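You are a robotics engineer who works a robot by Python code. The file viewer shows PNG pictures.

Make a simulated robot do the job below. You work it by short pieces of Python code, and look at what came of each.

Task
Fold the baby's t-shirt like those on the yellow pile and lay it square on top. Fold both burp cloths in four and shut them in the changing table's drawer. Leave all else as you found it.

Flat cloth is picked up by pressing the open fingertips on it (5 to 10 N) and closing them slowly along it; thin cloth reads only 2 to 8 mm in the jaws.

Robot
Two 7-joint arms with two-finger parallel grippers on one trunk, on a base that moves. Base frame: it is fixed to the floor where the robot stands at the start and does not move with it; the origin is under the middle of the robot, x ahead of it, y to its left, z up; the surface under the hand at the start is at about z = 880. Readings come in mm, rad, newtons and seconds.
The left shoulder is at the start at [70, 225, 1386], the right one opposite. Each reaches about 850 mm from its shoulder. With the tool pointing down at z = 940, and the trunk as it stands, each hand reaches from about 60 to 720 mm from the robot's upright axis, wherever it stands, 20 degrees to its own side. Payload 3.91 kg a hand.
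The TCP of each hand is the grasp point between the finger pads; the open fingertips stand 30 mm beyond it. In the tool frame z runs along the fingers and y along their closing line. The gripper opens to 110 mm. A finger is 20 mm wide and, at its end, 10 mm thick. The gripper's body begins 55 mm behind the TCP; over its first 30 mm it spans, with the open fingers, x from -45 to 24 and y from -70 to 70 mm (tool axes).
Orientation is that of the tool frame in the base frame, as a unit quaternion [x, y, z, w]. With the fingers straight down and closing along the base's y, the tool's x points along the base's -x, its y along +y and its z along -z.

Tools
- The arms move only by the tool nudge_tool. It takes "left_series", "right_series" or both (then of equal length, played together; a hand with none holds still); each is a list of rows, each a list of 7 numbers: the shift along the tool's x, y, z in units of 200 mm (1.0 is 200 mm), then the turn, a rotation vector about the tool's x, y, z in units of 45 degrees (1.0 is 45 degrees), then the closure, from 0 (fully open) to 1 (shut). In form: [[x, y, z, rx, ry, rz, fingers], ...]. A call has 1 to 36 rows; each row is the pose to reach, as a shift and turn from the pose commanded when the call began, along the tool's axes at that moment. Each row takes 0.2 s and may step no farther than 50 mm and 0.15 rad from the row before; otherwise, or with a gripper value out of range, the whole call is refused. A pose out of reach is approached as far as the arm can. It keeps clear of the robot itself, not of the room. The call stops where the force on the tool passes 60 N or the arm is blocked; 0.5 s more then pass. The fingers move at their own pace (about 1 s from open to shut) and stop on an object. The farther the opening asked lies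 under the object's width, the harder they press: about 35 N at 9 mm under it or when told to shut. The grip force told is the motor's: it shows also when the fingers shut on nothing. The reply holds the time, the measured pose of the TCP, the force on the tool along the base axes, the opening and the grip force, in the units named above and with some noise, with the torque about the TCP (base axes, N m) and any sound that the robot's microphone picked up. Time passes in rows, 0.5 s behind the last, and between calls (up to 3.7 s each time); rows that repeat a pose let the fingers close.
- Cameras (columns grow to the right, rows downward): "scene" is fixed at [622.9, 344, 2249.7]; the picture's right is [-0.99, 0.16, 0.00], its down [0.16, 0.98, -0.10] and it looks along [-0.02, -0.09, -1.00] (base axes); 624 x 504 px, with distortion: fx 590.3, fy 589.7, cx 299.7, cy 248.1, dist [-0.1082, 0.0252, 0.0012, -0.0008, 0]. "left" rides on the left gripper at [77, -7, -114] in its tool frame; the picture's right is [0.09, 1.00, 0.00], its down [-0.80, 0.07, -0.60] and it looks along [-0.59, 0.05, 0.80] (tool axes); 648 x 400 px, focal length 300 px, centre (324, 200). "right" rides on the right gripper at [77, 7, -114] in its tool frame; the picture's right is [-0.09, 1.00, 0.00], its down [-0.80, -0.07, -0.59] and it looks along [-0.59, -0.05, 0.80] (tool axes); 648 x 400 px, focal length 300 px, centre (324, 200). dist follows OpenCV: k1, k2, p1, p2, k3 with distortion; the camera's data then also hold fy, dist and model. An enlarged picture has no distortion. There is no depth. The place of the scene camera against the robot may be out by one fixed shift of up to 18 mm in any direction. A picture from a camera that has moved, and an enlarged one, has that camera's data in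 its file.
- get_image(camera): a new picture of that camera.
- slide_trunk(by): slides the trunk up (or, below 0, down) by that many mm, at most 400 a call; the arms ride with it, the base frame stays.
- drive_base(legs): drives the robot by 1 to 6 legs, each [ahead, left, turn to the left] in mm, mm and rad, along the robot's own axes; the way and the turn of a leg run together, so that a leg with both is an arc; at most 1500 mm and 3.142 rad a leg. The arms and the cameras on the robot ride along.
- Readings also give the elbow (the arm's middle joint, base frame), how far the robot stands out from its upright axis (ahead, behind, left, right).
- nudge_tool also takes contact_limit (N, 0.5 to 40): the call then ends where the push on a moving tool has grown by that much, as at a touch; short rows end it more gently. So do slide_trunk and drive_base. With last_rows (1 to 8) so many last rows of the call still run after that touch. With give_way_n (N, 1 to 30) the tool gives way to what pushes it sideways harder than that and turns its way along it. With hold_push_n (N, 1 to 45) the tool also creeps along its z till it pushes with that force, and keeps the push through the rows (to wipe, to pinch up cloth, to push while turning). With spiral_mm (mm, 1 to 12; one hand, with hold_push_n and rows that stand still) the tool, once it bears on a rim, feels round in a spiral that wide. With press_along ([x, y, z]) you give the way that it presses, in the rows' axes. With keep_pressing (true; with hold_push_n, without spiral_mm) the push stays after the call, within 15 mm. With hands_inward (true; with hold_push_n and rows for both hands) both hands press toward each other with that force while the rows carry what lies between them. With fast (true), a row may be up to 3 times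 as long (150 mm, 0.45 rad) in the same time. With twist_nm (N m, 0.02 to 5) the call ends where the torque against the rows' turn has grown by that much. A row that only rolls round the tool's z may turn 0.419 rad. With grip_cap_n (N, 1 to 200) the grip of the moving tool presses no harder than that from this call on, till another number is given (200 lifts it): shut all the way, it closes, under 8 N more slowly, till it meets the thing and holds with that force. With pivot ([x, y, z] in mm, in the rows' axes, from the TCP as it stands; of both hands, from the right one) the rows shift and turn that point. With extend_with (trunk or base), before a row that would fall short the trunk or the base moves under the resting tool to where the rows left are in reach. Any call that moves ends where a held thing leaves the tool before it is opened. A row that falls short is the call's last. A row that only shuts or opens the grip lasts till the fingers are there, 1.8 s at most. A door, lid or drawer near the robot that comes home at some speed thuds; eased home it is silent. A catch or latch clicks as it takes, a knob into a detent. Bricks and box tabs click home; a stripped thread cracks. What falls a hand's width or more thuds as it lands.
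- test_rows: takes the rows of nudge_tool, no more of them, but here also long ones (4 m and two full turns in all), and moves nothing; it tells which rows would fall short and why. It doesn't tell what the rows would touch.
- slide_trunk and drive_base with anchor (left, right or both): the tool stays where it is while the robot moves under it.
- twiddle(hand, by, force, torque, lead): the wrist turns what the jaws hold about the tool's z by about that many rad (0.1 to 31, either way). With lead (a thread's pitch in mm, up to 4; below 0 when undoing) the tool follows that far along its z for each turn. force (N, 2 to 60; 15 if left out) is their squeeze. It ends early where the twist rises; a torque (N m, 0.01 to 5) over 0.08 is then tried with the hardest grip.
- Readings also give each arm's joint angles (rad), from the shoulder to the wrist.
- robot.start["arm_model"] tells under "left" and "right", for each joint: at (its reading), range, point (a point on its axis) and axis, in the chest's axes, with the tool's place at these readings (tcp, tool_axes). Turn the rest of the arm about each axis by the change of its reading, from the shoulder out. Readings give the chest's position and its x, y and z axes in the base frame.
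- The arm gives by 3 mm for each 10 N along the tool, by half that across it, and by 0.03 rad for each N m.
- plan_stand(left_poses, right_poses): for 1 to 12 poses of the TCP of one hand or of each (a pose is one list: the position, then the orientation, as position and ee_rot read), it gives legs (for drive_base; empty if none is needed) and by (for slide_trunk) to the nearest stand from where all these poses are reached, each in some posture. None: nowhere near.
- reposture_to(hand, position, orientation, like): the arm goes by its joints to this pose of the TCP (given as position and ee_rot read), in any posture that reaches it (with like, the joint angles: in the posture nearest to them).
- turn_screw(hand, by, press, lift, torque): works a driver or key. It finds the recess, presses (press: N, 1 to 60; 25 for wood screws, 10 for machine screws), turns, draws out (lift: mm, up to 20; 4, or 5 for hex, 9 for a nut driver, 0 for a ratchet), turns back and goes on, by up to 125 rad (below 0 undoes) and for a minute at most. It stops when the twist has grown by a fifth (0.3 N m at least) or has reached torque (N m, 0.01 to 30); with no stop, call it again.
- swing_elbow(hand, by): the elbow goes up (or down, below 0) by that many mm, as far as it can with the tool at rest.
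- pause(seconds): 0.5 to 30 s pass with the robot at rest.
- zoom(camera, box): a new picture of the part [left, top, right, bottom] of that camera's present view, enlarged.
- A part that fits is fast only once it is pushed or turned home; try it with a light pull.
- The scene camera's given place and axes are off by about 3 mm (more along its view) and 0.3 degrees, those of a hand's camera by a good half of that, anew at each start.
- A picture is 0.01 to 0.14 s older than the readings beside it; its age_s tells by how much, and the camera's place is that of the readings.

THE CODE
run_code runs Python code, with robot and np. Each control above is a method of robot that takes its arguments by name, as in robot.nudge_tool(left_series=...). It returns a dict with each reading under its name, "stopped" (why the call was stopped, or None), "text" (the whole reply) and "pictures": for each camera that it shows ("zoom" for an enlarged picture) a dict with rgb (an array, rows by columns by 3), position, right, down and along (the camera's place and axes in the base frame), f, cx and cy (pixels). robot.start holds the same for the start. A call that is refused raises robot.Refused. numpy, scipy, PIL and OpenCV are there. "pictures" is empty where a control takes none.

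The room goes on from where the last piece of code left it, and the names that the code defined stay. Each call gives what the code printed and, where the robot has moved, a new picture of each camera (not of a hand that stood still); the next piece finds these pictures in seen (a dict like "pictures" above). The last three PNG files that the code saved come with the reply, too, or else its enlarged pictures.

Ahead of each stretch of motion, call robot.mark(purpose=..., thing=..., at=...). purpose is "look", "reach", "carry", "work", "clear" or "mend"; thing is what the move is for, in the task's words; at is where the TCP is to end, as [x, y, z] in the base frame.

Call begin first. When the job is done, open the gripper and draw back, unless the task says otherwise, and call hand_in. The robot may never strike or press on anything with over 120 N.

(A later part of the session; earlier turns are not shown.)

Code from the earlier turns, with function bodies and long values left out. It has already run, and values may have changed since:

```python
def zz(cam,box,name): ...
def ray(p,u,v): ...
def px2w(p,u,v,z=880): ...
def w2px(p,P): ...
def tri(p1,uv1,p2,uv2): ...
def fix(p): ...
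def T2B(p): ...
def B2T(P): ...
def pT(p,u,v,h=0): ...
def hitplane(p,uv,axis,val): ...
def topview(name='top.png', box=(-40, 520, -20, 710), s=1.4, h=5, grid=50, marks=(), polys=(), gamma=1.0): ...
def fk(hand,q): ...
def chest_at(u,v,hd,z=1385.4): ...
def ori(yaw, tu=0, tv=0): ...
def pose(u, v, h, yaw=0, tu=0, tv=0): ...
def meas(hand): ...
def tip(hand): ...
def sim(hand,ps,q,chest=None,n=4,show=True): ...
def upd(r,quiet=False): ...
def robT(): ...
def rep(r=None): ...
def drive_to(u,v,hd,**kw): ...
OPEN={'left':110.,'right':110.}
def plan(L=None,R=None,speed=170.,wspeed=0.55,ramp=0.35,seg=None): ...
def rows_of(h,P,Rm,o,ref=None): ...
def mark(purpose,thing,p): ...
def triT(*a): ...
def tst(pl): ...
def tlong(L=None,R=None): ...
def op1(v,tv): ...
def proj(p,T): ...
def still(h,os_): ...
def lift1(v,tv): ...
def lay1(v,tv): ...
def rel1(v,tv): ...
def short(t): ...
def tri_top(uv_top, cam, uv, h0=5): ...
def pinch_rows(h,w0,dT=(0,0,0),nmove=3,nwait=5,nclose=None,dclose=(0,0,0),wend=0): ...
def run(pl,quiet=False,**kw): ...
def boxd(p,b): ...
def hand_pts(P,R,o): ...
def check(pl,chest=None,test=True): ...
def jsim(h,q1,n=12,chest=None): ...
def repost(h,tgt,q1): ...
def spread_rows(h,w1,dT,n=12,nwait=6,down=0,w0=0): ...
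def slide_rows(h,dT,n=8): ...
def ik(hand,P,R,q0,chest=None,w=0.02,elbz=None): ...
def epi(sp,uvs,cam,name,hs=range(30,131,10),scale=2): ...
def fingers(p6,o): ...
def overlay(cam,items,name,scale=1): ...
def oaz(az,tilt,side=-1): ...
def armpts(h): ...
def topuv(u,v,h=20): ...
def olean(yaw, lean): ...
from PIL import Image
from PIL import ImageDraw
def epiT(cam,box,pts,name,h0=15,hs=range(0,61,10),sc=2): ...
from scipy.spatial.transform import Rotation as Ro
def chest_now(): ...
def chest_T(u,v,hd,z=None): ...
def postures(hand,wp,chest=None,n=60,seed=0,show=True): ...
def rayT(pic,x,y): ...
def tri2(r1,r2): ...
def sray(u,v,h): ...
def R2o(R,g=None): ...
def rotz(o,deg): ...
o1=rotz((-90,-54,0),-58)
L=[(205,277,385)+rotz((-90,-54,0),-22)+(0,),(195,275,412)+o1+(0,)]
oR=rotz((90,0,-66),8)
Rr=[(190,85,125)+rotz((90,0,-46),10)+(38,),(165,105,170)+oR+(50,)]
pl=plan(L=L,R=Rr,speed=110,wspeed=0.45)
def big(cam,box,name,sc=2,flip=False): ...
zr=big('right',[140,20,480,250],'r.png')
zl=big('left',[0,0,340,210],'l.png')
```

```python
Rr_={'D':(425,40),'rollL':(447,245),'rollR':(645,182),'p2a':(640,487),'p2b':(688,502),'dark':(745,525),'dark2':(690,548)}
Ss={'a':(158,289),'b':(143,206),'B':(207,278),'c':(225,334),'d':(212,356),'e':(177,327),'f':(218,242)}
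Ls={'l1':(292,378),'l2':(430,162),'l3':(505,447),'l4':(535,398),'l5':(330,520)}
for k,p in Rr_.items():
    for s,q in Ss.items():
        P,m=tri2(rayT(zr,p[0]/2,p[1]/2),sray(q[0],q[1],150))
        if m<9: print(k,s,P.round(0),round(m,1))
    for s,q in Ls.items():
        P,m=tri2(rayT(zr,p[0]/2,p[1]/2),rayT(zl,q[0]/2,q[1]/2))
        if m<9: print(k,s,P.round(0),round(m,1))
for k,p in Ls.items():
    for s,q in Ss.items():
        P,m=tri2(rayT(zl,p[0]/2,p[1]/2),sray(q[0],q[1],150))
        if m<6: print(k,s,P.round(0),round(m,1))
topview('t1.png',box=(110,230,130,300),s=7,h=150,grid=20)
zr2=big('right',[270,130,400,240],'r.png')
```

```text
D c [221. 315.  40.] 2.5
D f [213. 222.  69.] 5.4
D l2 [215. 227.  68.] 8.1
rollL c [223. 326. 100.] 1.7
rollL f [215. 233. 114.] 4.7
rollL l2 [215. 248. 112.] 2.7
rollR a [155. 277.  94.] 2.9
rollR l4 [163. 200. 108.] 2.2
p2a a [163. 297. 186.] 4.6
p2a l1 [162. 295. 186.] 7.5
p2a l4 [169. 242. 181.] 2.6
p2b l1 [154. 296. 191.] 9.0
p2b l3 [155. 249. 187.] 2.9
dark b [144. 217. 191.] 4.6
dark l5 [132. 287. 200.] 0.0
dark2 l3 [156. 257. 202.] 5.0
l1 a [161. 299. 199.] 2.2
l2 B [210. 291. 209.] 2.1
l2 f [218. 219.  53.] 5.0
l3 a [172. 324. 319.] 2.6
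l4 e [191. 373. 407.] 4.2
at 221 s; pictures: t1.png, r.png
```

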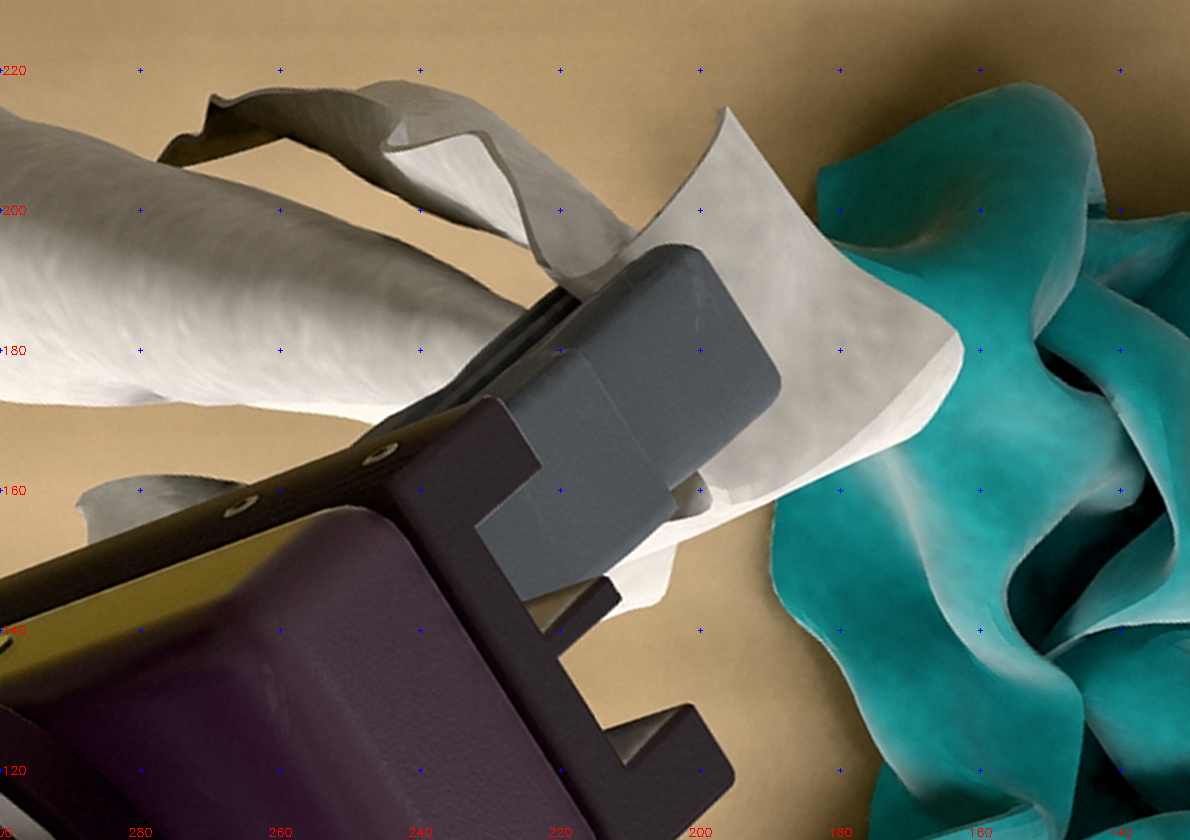

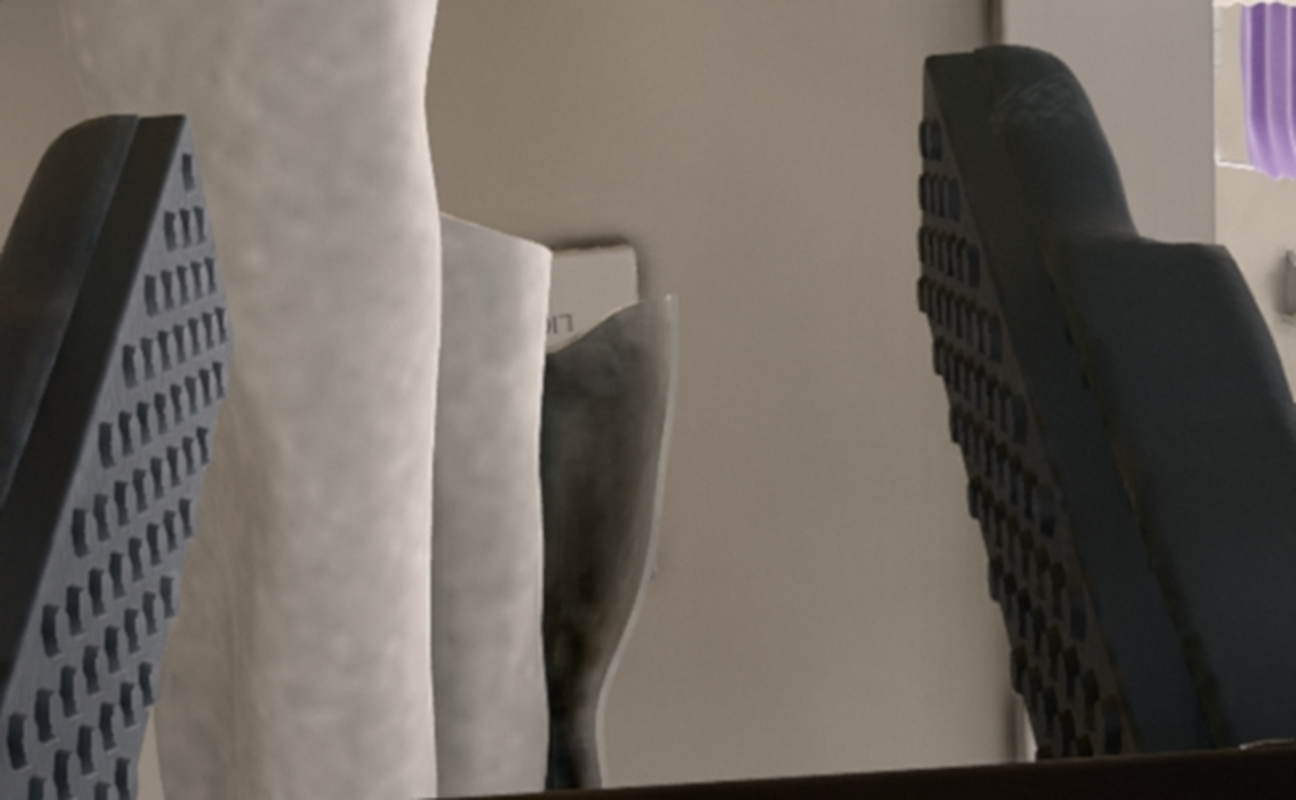

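```python
zr2=big('right',[300,140,380,220],'r.png')
topview('t1.png',box=(125,165,185,235),s=16,h=191,grid=10)
print(zr2['rgb'].shape)
```

```text
(400, 648, 3)
at 221 s; pictures: r.png, t1.png
```

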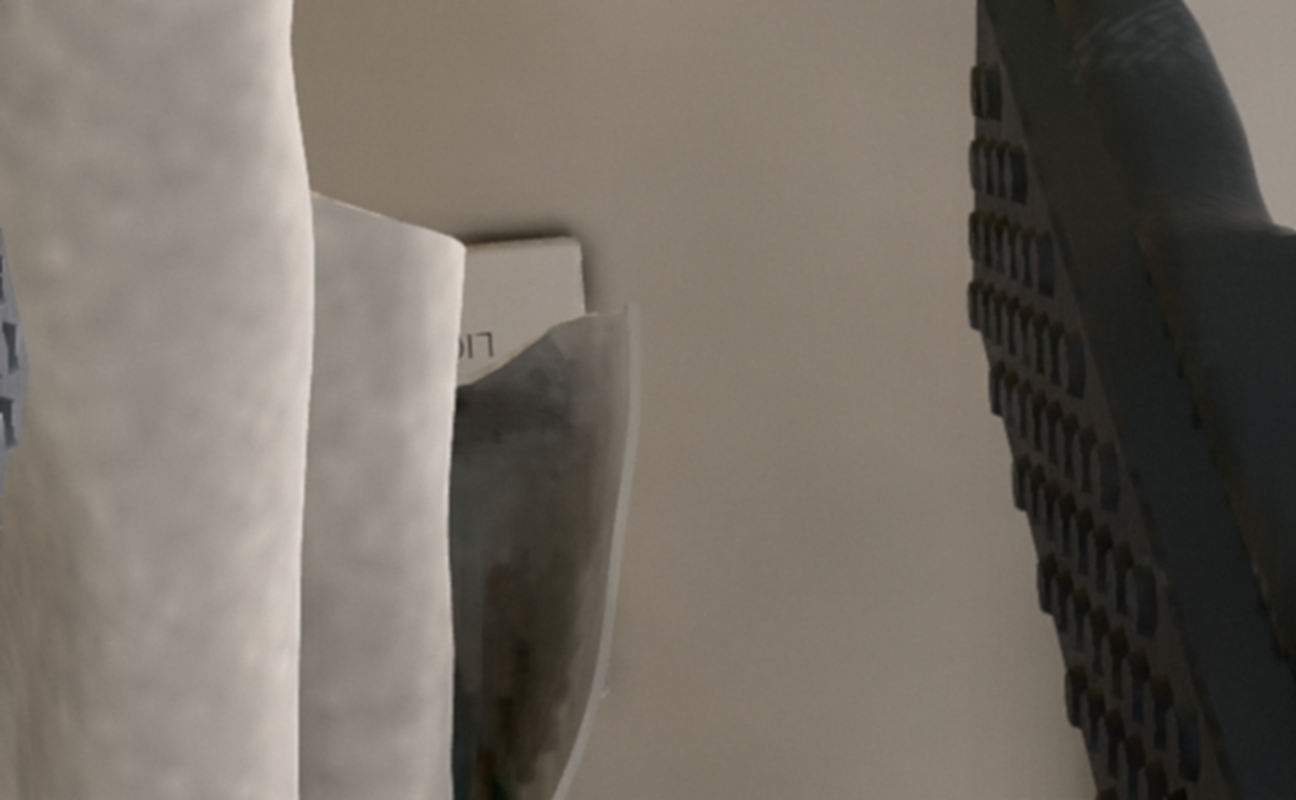

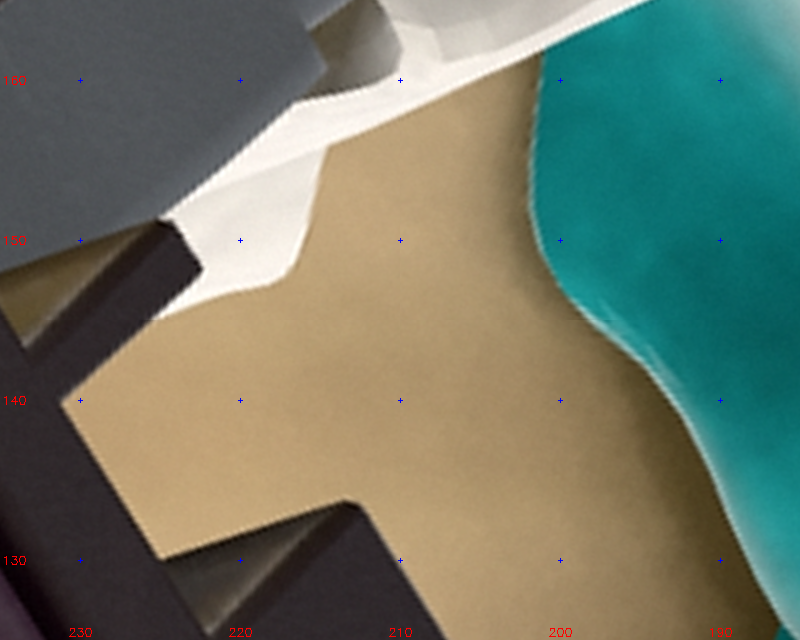

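```python
def rays_into(cam,box,rays,name,axis=1,vals=range(200,321,20),sc=2):
    z=robot.zoom(camera=cam,box=box)['pictures']['zoom']
    if cam=='scene': z=fix(z)
    im=Image.fromarray(z['rgb']).resize((z['rgb'].shape[1]*sc,z['rgb'].shape[0]*sc),Image.LANCZOS)
    d=ImageDraw.Draw(im); cols=['red','blue','green','magenta','orange','cyan']
    for i,(c,dd) in enumerate(rays):
        for val in vals:
            p=c+dd*(val-c[axis])/dd[axis]
            x,y=np.ravel(w2px(z,T2B(p)))[:2]; x=(x+.5)*sc;y=(y+.5)*sc
            d.ellipse([x-3,y-3,x+3,y+3],outline=cols[i%6]); d.text((x+5,y),str(val),fill=cols[i%6])
        print(i,[np.round(c+dd*(val-c[axis])/dd[axis]) for val in list(vals)[::2]])
    im.save(name); return z
rs=[rayT(zr2,632/2,305/2),rayT(zr2,560/2,325/2),rayT(zr2,458/2,385/2),rayT(zr2,600/2,700/2),rayT(zr2,560/2,795/2)]
zl2=rays_into('left',[60,80,200,180],rs,'l.png')
zs2=rays_into('scene',[262,118,322,168],rs,'s.png')
```

```text
0 [array([144., 200., 189.]), array([138., 240., 194.]), array([133., 280., 199.]), array([127., 320., 204.])]
1 [array([151., 200., 190.]), array([146., 240., 196.]), array([141., 280., 201.]), array([136., 320., 206.])]
2 [array([160., 200., 195.]), array([156., 240., 201.]), array([153., 280., 206.]), array([150., 320., 212.])]
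3 [array([149., 200., 224.]), array([144., 240., 234.]), array([139., 280., 245.]), array([135., 320., 255.])]
4 [array([154., 200., 232.]), array([149., 240., 244.]), array([145., 280., 256.]), array([141., 320., 267.])]
0 [array([144., 200., 189.]), array([138., 240., 194.]), array([133., 280., 199.]), array([127., 320., 204.])]
1 [array([151., 200., 190.]), array([146., 240., 196.]), array([141., 280., 201.]), array([136., 320., 206.])]
2 [array([160., 200., 195.]), array([156., 240., 201.]), array([153., 280., 206.]), array([150., 320., 212.])]
3 [array([149., 200., 224.]), array([144., 240., 234.]), array([139., 280., 245.]), array([135., 320., 255.])]
4 [array([154., 200., 232.]), array([149., 240., 244.]), array([145., 280., 256.]), array([141., 320., 267.])]
at 221 s; pictures: l.png, s.png
```

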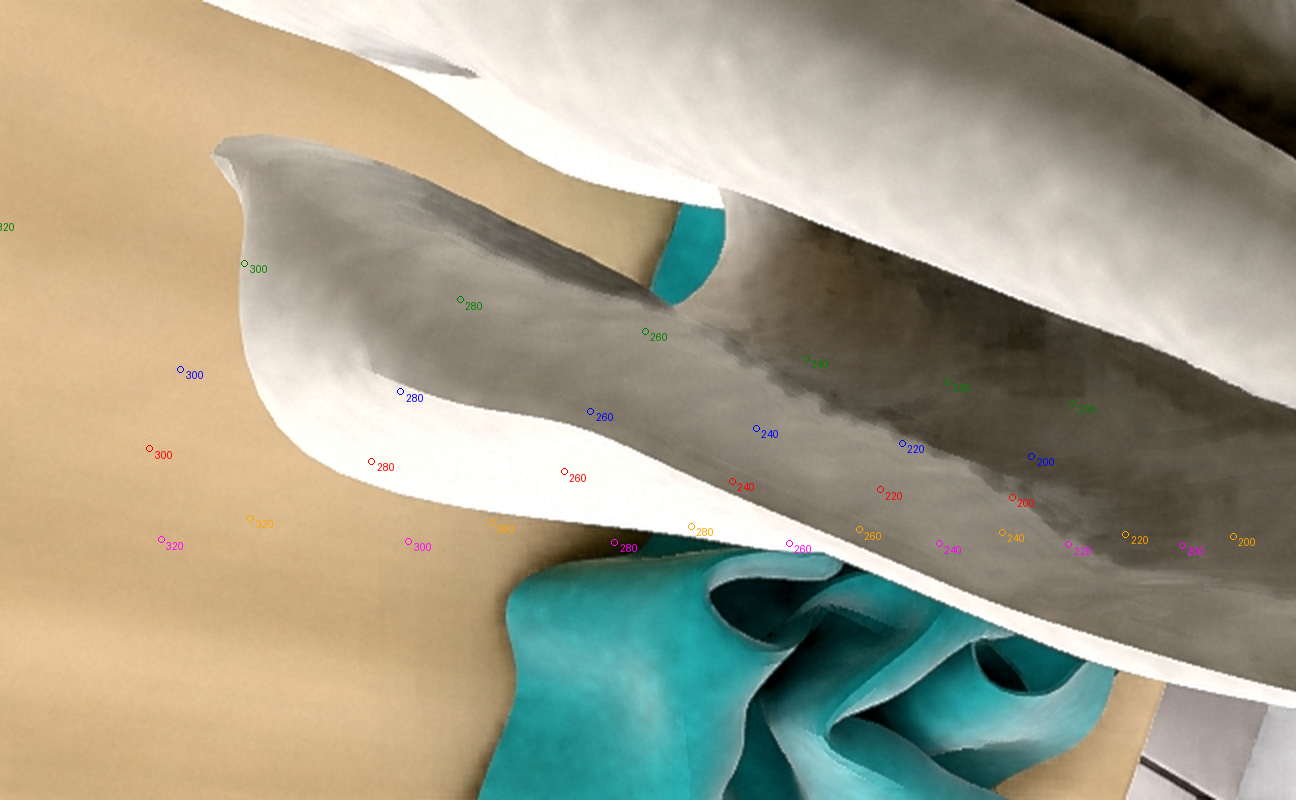

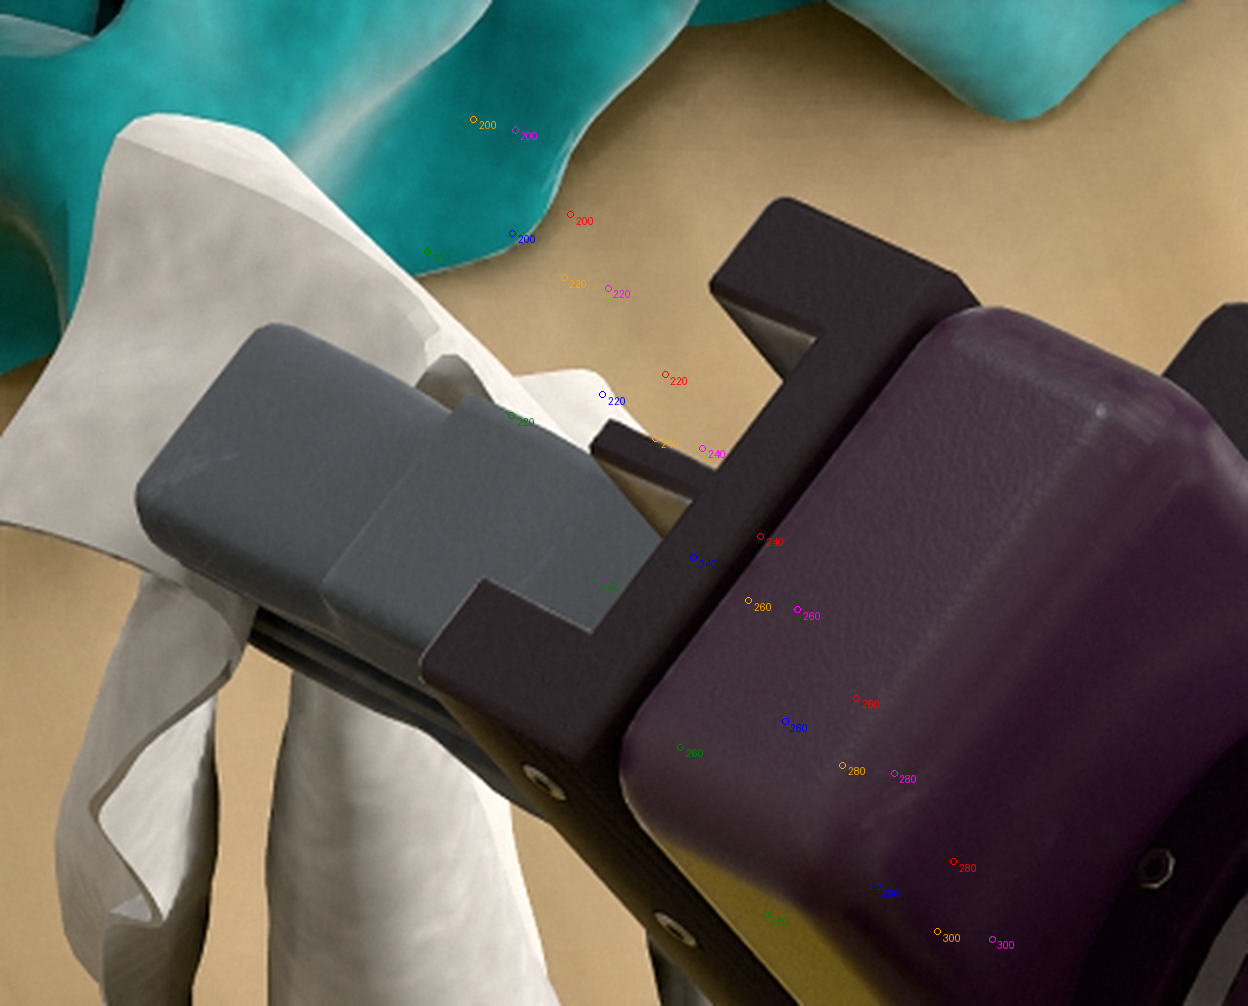

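```python
rayC1=rs[0]; rayE1=rs[3]
oR=rotz((90,0,-66),4)
Rr=[(141,212,214)+oR+(36,)]
pl=plan(R=Rr,speed=130)
if check(pl):
    mark('reach','white burp cloth',Rr[-1])
    r=run(pl)
    zr3=big('right',[250,40,410,200],'r.png')
```

```text
right 7 rows; err [0. 0.] table 151 {} end elbow [ -57. -246.  315.] q [ 0.53  0.73 -0.63  1.69 -0.98  0.2   0.64]
between arms (233, 'hand', 'hand', 6)
every row is in reach
  > right joints allow a turn about the tool's z of: [2.443, -4.014]
  > stops so far: 1
left tip [195.2 278.1 411.1] yaw -148 tu -36 tv 50 open 2.1 grip 35.1 F [ 1.4 -2.4  0.1] elb [-172.  576.  451.] q [ 1.27  0.7  -0.85  1.62 -1.23  0.18 -0.39]
right tip [141.1 212.7 213.7] yaw 94 tu 9 tv -66 open 35.8 grip 0.0 F [-0.6  1.9 -0.3] elb [ -61. -246.  317.] q [ 0.53  0.73 -0.62  1.7  -0.98  0.21  0.65]
t 222.7 robot [-362.3  103.4   14.9] chest z 1386.6
at 223 s; pictures: scene, right, r.png
```

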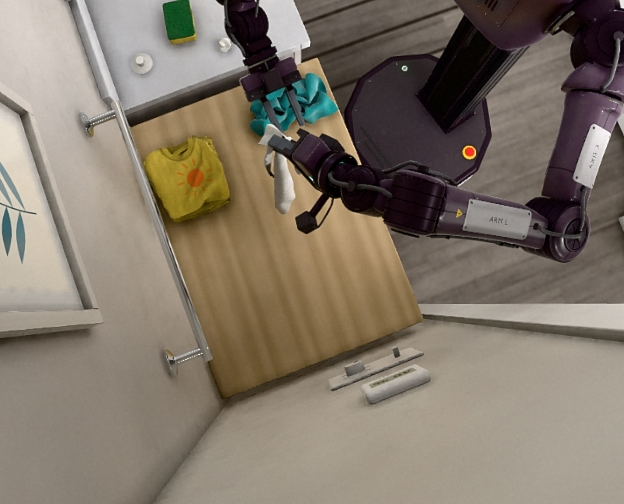

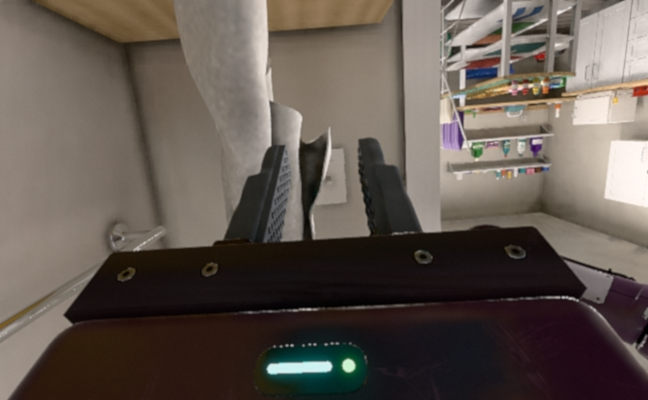

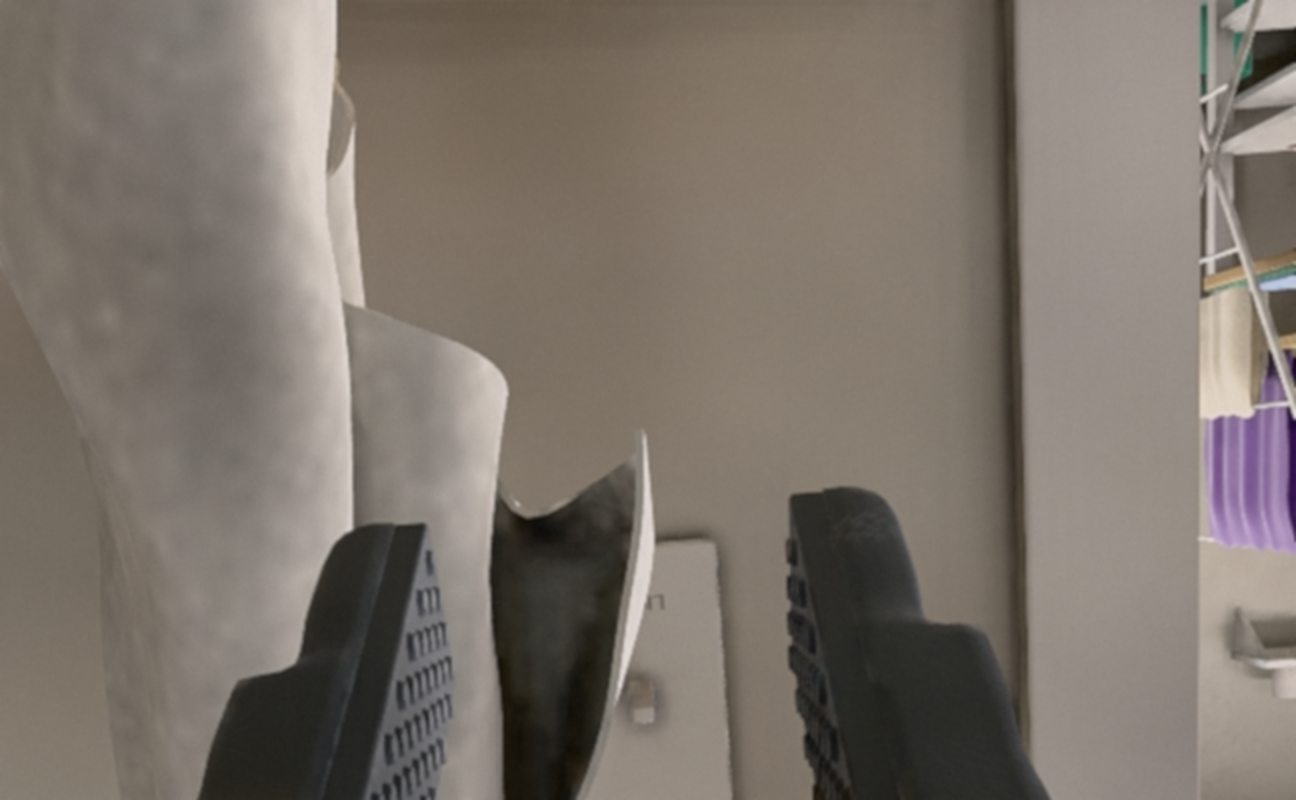

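```python
print('C',tri2(rayC1,rayT(zr3,642/2,431/2)))
print('foot',tri2(rayT(zr2,458/2,385/2),rayT(zr3,527/2,517/2)))
print('p2',tri2(rayT(zr2,465/2,248/2),rayT(zr3,507/2,390/2)))
for v in (240,250,260): print([np.round(hitplane(zr3,(x/2,y/2),1,v)) for x,y in [(642,431),(632,580),(612,700),(580,795),(495,550),(500,790)]])
z=rays_into('left',[60,80,200,180],[rayT(zr3,642/2,431/2),rayT(zr3,527/2,517/2),rayT(zr3,507/2,390/2)],'l.png')
```

```text
C (array([135.01, 260.82, 196.52]), np.float64(0.7554835988806478))
foot (array([152.28, 287.12, 207.21]), np.float64(0.3718972967776108))
p2 (array([152.57, 262.7 , 189.27]), np.float64(0.06649584687575077))
[array([136., 240., 197.]), array([139., 240., 215.]), array([142., 240., 230.]), array([148., 240., 242.]), array([155., 240., 210.]), array([158., 240., 240.])]
[array([135., 250., 197.]), array([138., 250., 216.]), array([142., 250., 231.]), array([148., 250., 244.]), array([156., 250., 210.]), array([158., 250., 242.])]
[array([135., 260., 196.]), array([138., 260., 216.]), array([142., 260., 233.]), array([148., 260., 246.]), array([156., 260., 211.]), array([159., 260., 244.])]
0 [array([138., 200., 198.]), array([136., 240., 197.]), array([134., 280., 196.]), array([131., 320., 195.])]
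1 [array([150., 200., 205.]), array([151., 240., 206.]), array([152., 280., 207.]), array([153., 320., 208.])]
2 [array([151., 200., 193.]), array([152., 240., 191.]), array([153., 280., 188.]), array([154., 320., 186.])]
at 223 s; pictures: l.png
```

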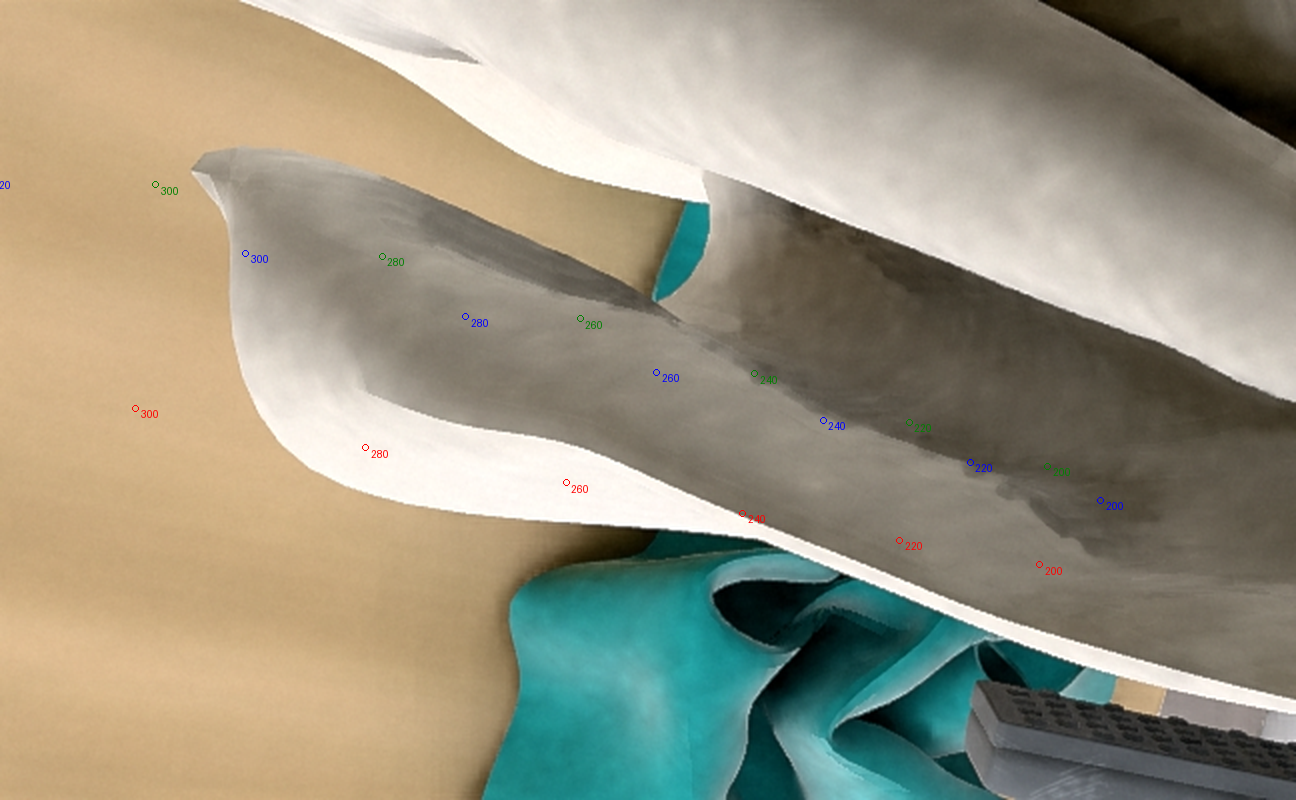

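```python
oR=rotz((90,0,-66),-3)
Rr=[(133,245,212)+oR+(21,),(133,280,207)+oR+(21,)]
pl=plan(R=Rr,speed=70)
if check(pl):
    mark('reach','white burp cloth',Rr[-1])
    r=run(pl)
    zr3=big('right',[250,40,410,200],'r.png')
    zl3=big('left',[50,70,230,200],'l.png')
```

```text
right 7 rows; err [0. 0.] table 170 {} end elbow [ -60. -208.  288.] q [ 0.5   0.58 -0.69  1.73 -0.83 -0.04  0.69]
between arms (184, 'hand', 'hand', 6)
every row is in reach
  > right joints allow a turn about the tool's z of: [2.618, -4.538]
  > stops so far: 1
left tip [195.3 278.6 411.4] yaw -148 tu -36 tv 50 open 2.1 grip 34.8 F [ 1.4 -2.5 -0.2] elb [-172.  576.  451.] q [ 1.27  0.7  -0.85  1.62 -1.23  0.18 -0.39]
right tip [133.4 279.6 207. ] yaw 87 tu -8 tv -66 open 20.9 grip 0.0 F [-0.   1.8 -1.2] elb [ -67. -211.  289.] q [ 0.48  0.58 -0.68  1.74 -0.82 -0.04  0.69]
t 225.3 robot [-362.3  103.4   14.9] chest z 1386.6
at 226 s; pictures: scene, right, r.png, l.png
```

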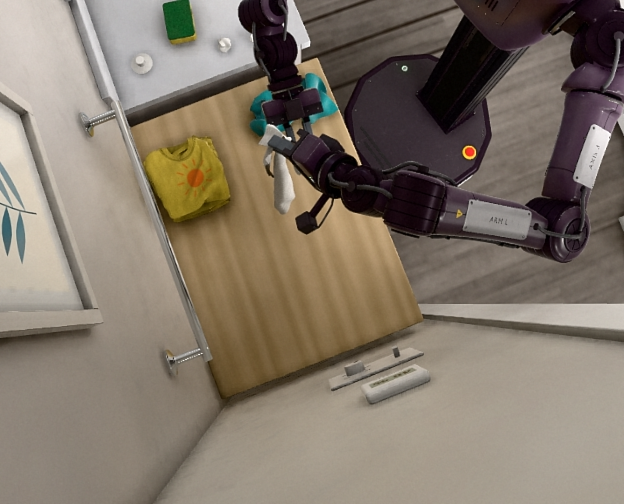

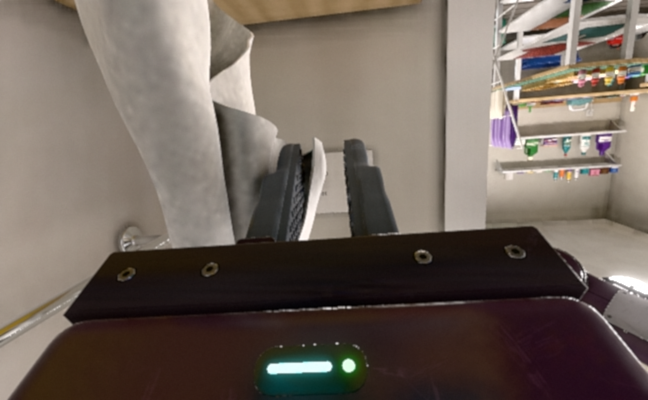

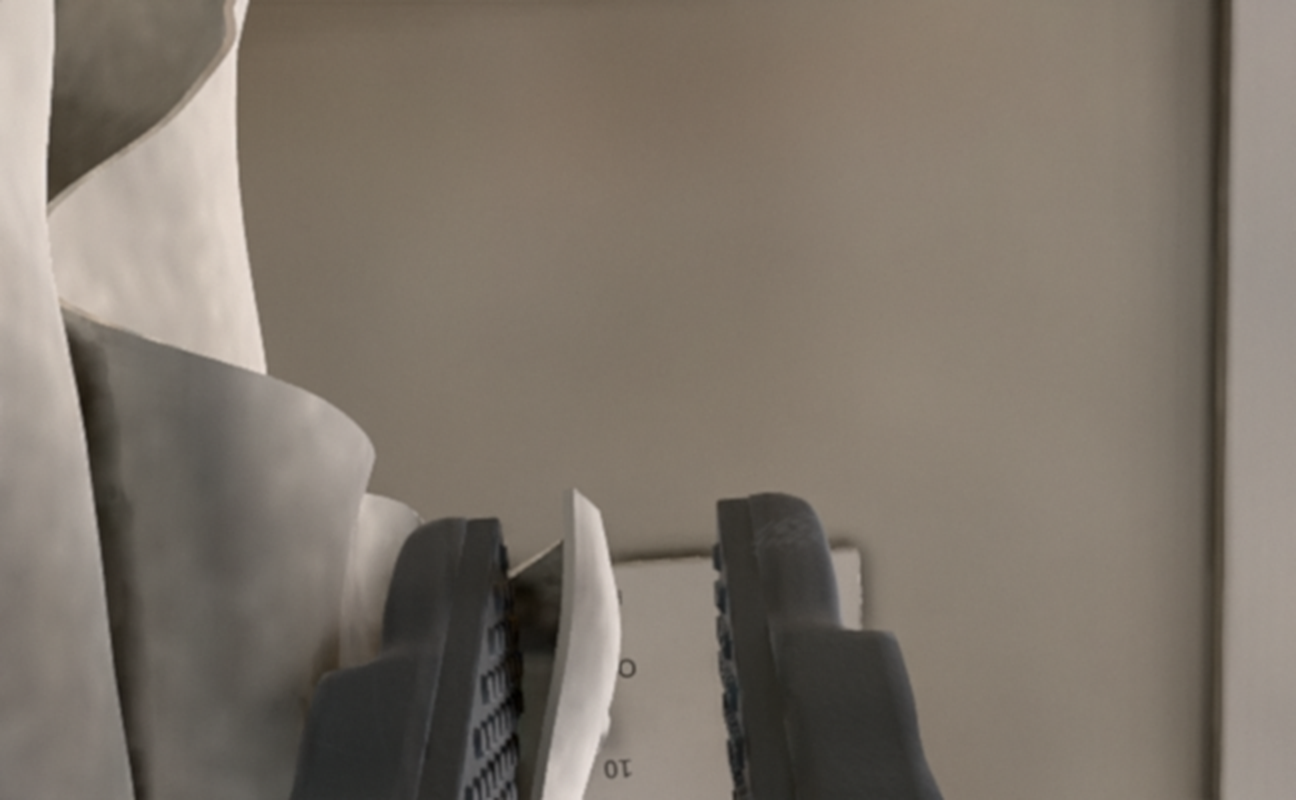

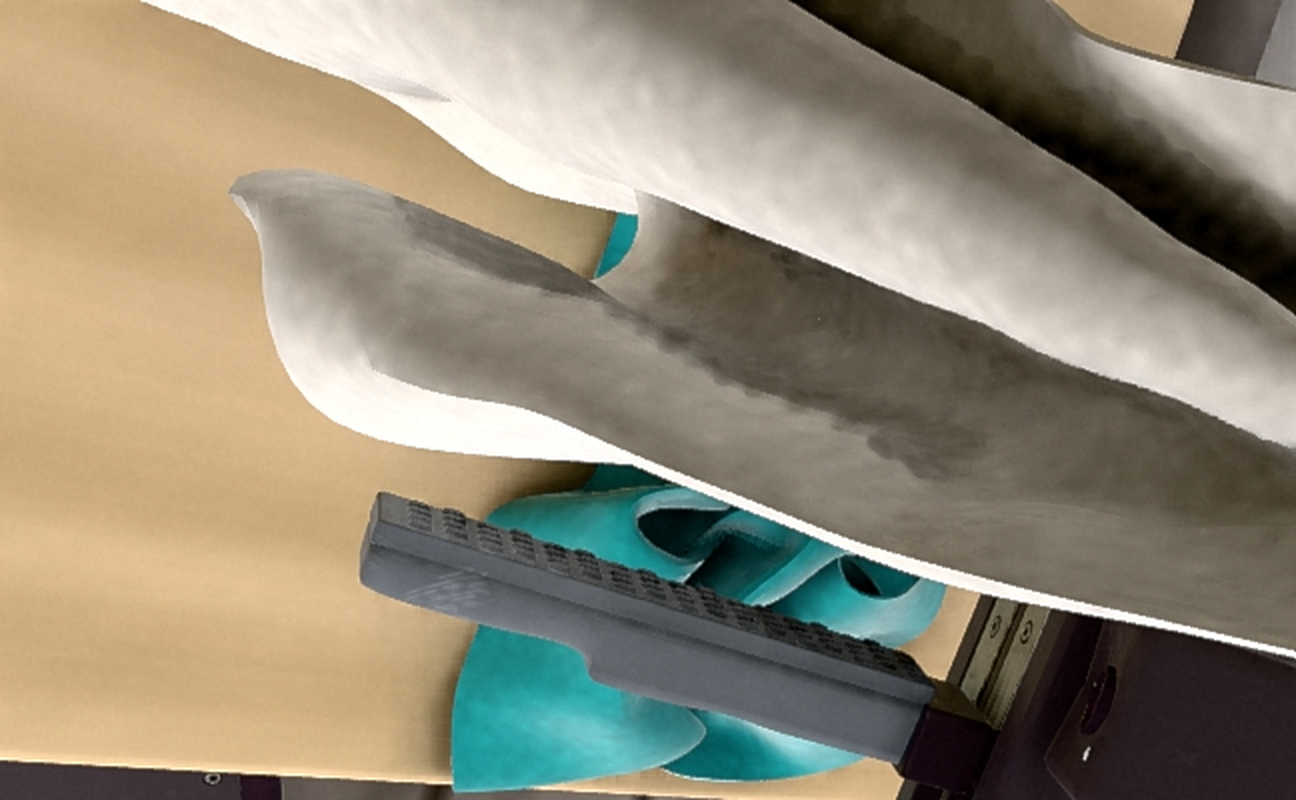

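```python
Pc,m=tri2(rayC1,rayT(zr3,571/2,488/2)); print(Pc,m)
if 252<Pc[1]<268:
    mark('reach','white burp cloth',Rr[-1])
    r=robot.nudge_tool(right_series=[[0,0,0,0,0,0,1.0]]*2); upd(r); OPEN['right']=0; rep()
    zr3=big('right',[250,40,410,200],'r.png')
```

```text
[135.71 257.43 196.  ] 0.651230180990468
  > right joints allow a turn about the tool's z of: [2.618, -4.538]
  > stops so far: 1
left tip [195.3 278.7 411.3] yaw -148 tu -36 tv 50 open 2.1 grip 35.3 F [ 1.5 -2.6 -0.3] elb [-172.  576.  451.] q [ 1.27  0.7  -0.85  1.62 -1.23  0.18 -0.39]
right tip [134.  279.5 207.4] yaw 87 tu -7 tv -66 open 2.0 grip 34.9 F [-0.1  1.7 -1. ] elb [ -67. -210.  289.] q [ 0.49  0.58 -0.68  1.74 -0.83 -0.04  0.7 ]
t 226.5 robot [-362.3  103.4   14.9] chest z 1386.6
left tip [195.3 278.7 411.3] yaw -148 tu -36 tv 50 open 2.1 grip 35.3 F [ 1.5 -2.6 -0.3] elb [-172.  576.  451.] q [ 1.27  0.7  -0.85  1.62 -1.23  0.18 -0.39]
right tip [134.  279.5 207.4] yaw 87 tu -7 tv -66 open 2.0 grip 34.9 F [-0.1  1.7 -1. ] elb [ -67. -210.  289.] q [ 0.49  0.58 -0.68  1.74 -0.83 -0.04  0.7 ]
t 226.5 robot [-362.3  103.4   14.9] chest z 1386.6
at 227 s; pictures: scene, right, r.png
```

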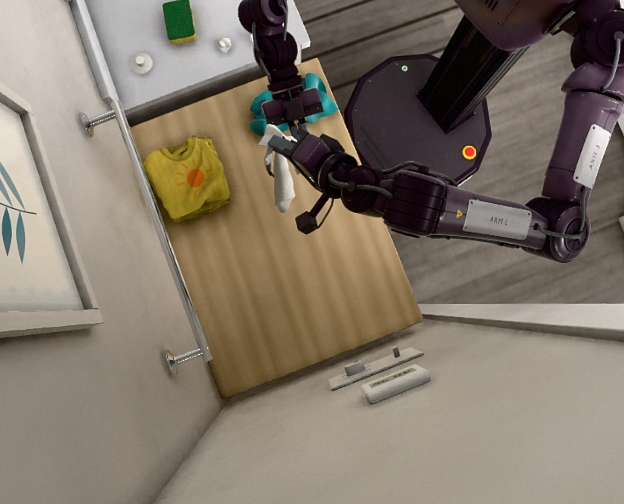

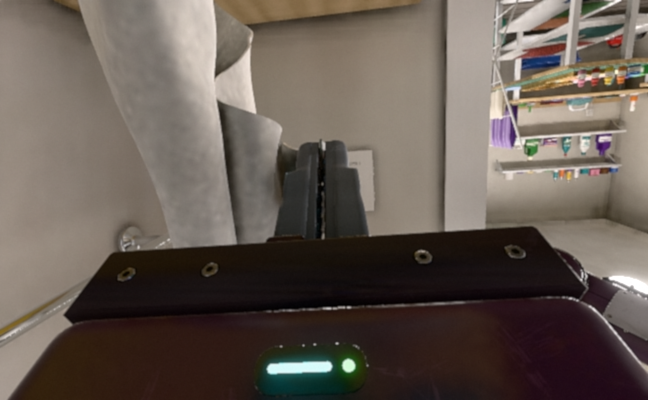

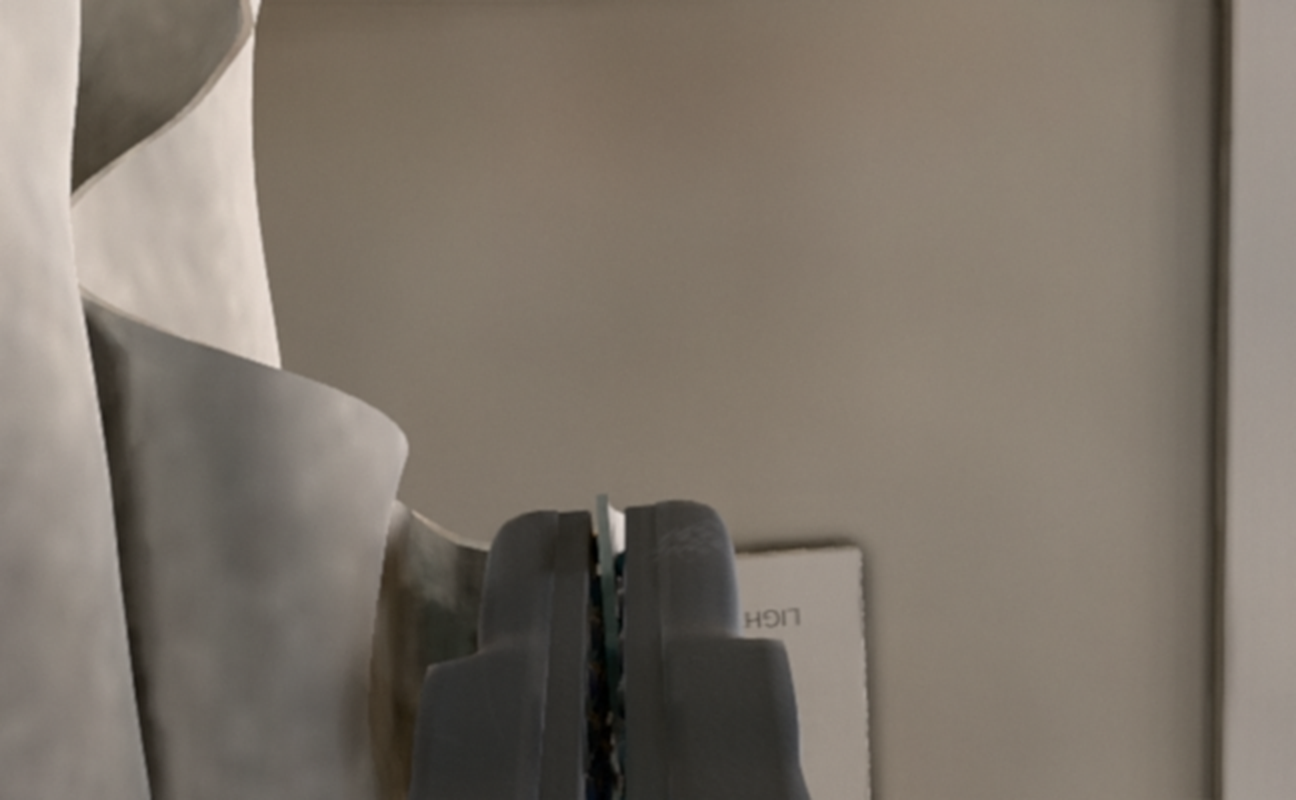

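```python
def en(phi):
    a=np.radians(phi); return np.array([-np.sin(a),np.cos(a)]),np.array([np.cos(a),np.sin(a)])
phi=-20; e_,n_=en(phi); M0=np.array([112.,355.])
def pair(s,z,d,oL,oR,dzL=0,dsL=0,M=None,op=(0,0),e=None,n=None):
    e=e_ if e is None else e; n=n_ if n is None else n
    c=(M0 if M is None else M)+n*s
    l=c+e*d/2+n*dsL; r=c-e*d/2
    return (l[0],l[1],z+dzL)+tuple(oL)+(op[0],),(r[0],r[1],z)+tuple(oR)+(op[1],)
oLh=rotz((-90,-52,0),-14); oRh=rotz((90,-52,0),22)
Lf,Rf=pair(-20,362,208,oLh,oRh,dzL=-15)
print(np.round(Lf),np.round(Rf))
def slerp_o(a,b,t):
    Ra=pose(0,0,0,*a)[1];Rb=pose(0,0,0,*b)[1]
    return R2o(Ra@Ro.from_rotvec(Ro.from_matrix(Ra.T@Rb).as_rotvec()*t).as_matrix(),((a[0]+b[0])/2,0.,0.))
oL0=rotz((-90,-54,0),-58); oR0=rotz((90,0,-66),-3)
L=[(172,375,415)+slerp_o(oL0,oLh,.5)+(0,),Lf]
Rr=[(95,262,312)+slerp_o(oR0,oRh,.5)+(0,),Rf]
pl=plan(L=L,R=Rr,speed=110,wspeed=0.5); print(check(pl))
print(pl.keys() if isinstance(pl,dict) else type(pl))
```

```text
[ 129.  460.  347. -104.  -50.   13.    0.] [ 58. 264. 362. 112. -48. -19.   0.]
left 16 rows; err [0. 0.] table 354 {'wallL': (64, 'arm', 1)} end elbow [-348.  638.  469.] q [ 0.91  1.33 -0.76  2.13 -0.89 -0.21  0.12]
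right 16 rows; err [0. 0.] table 178 {} end elbow [-58.  -8. 738.] q [ 2.47 -0.07 -1.92  2.2  -1.2  -0.27  2.14]
between arms (151, 'hand', 'hand', 8)
every row is in reach
True
dict_keys(['left', 'right'])
at 227 s; pictures: scene
```

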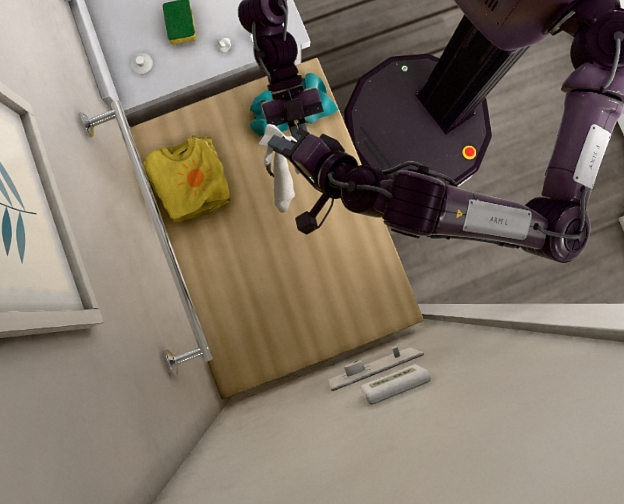

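```python
for az,tl in ((22,-52),(40,-55),(50,-55),(40,-65)):
    o=rotz((90,tl,0),az); print(az,tl,np.round(o))
    oo=postures('right',(62,262,362)+o,n=20)
```

```text
22 -52 [112. -48. -19.]
[ 0.79  0.25 -1.14  2.27  0.1  -1.9  -0.59] elb [-10. -94. 305.] margin 0.11 CAM
[ 0.72  0.22 -1.06  2.27 -0.05 -1.9  -0.53] elb [-25. -88. 290.] margin 0.11 CAM
[ 0.49  0.03 -0.82  2.25 -0.63 -1.93 -0.29] elb [-85. -49. 250.] margin 0.07 CAM
[ 2.23  0.02 -1.8   2.17 -1.44 -0.38  2.07] elb [ -3. -20. 689.] margin 0.03 camOK
[ 2.23  0.02 -1.8   2.17 -1.44 -0.38  2.07] elb [ -3. -20. 689.] margin 0.03 camOK
[ 2.63 -0.13 -2.02  2.22 -1.03 -0.21  2.19] elb [-99.  -2. 762.] margin 0.27 camOK
40 -55 [130. -42. -35.]
[ 0.39  0.23 -0.84  2.38 -0.01 -1.6  -1.03] elb [ -99. -114.  239.] margin 0.13 camOK
[ 1.79  0.38 -1.54  2.31 -1.44 -0.73  1.48] elb [  62. -113.  572.] margin 0.03 camOK
[ 1.79  0.38 -1.54  2.31 -1.44 -0.73  1.48] elb [  62. -113.  572.] margin 0.03 camOK
[ 1.79  0.38 -1.54  2.31 -1.44 -0.73  1.48] elb [  62. -113.  572.] margin 0.03 camOK
[ 0.26  0.04 -0.62  2.37 -0.6  -1.62 -0.73] elb [-144.  -70.  222.] margin 0.15 CAM
[ 2.64  0.08 -2.17  2.36 -0.7  -0.47  1.77] elb [-79. -61. 765.] margin 0.15 camOK
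50 -55 [140. -35. -42.]
[ 1.57  0.59 -1.38  2.34 -1.23 -0.72  0.98] elb [  58. -173.  512.] margin 0.17 camOK
[ 1.52  0.58 -1.33  2.34 -1.27 -0.73  0.97] elb [  59. -171.  500.] margin 0.17 camOK
[ 2.51  0.33 -2.22  2.39 -0.54 -0.51  1.31] elb [ -35. -128.  734.] margin 0.13 camOK
[ 0.11 -0.03 -0.64  2.4   0.04 -1.54 -1.56] elb [-192.  -63.  212.] margin 0.12 camOK
40 -65 [130. -50. -42.]
[ 0.7   0.56 -1.17  2.43  0.13 -1.39 -0.7 ] elb [ -26. -190.  311.] margin 0.09 camOK
[ 0.61  0.5  -0.94  2.42 -0.47 -1.4  -0.29] elb [ -39. -176.  292.] margin 0.09 camOK
[ 0.6   0.48 -0.91  2.42 -0.58 -1.4  -0.21] elb [ -41. -171.  289.] margin 0.10 camOK
[ 0.58  0.36 -0.79  2.39 -1.03 -1.42  0.1 ] elb [ -45. -141.  277.] margin 0.12 camOK
[ 1.76  0.36 -1.63  2.36 -1.44 -1.01  1.56] elb [  64. -106.  561.] margin 0.03 camOK
[ 2.41  0.1  -2.09  2.4  -0.98 -0.8   1.85] elb [-26. -52. 724.] margin 0.12 camOK
[ 2.42  0.09 -2.09  2.4  -0.97 -0.8   1.86] elb [-30. -51. 727.] margin 0.12 camOK
at 227 s; pictures: none, as the robot has not moved
```

```python
t_=tip('right')
mark('work','white burp cloth',(52,280,207,87,-7,-66,0))
r=drive_to(-444,108,14.9)
M0=np.array([120.,356.])
oLh=rotz((-90,-55,0),-14); oRh=rotz((90,-62,0),28)
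Lf,Rf=pair(-20,362,208,oLh,oRh,dzL=-15)
print(np.round(Lf),np.round(Rf))
L=[(132,378,412)+slerp_o(oL0,oLh,.5)+(0,),Lf]
Rr=[(58,266,312)+slerp_o(oR0,oRh,.5)+(0,),Rf]
pl=plan(L=L,R=Rr,speed=110,wspeed=0.5); print(check(pl))
```

```text
leg [-77.74  25.39] 2.159327450865363e-05
  > stops so far: 1
left tip [111.1 283.1 412.4] yaw -148 tu -36 tv 50 open 2.1 grip 35.1 F [ 1.4 -1.3 -0.3] elb [-253.  580.  451.] q [ 1.27  0.7  -0.85  1.61 -1.23  0.18 -0.39]
right tip [ 49.8 283.7 208.4] yaw 87 tu -8 tv -66 open 2.0 grip 34.7 F [ 0.3  1.4 -0.9] elb [-148. -205.  289.] q [ 0.49  0.58 -0.68  1.74 -0.83 -0.04  0.7 ]
t 228.4 robot [-445.2  111.8   15. ] chest z 1386.6
[ 137.  461.  347. -104.  -53.   13.    0.] [ 66. 265. 362. 118. -55. -29.   0.]
left 16 rows; err [0. 0.] table 348 {} end elbow [-351.  624.  432.] q [ 1.02  1.03 -0.83  1.81 -0.89 -0.29 -0.05]
right 16 rows; err [0. 0.] table 178 {} end elbow [-38. -97. 619.] q [ 1.98  0.33 -1.84  2.12 -1.22 -0.82  1.54]
between arms (157, 'hand', 'hand', 6)
every row is in reach
True
at 229 s; pictures: scene, right, left
```

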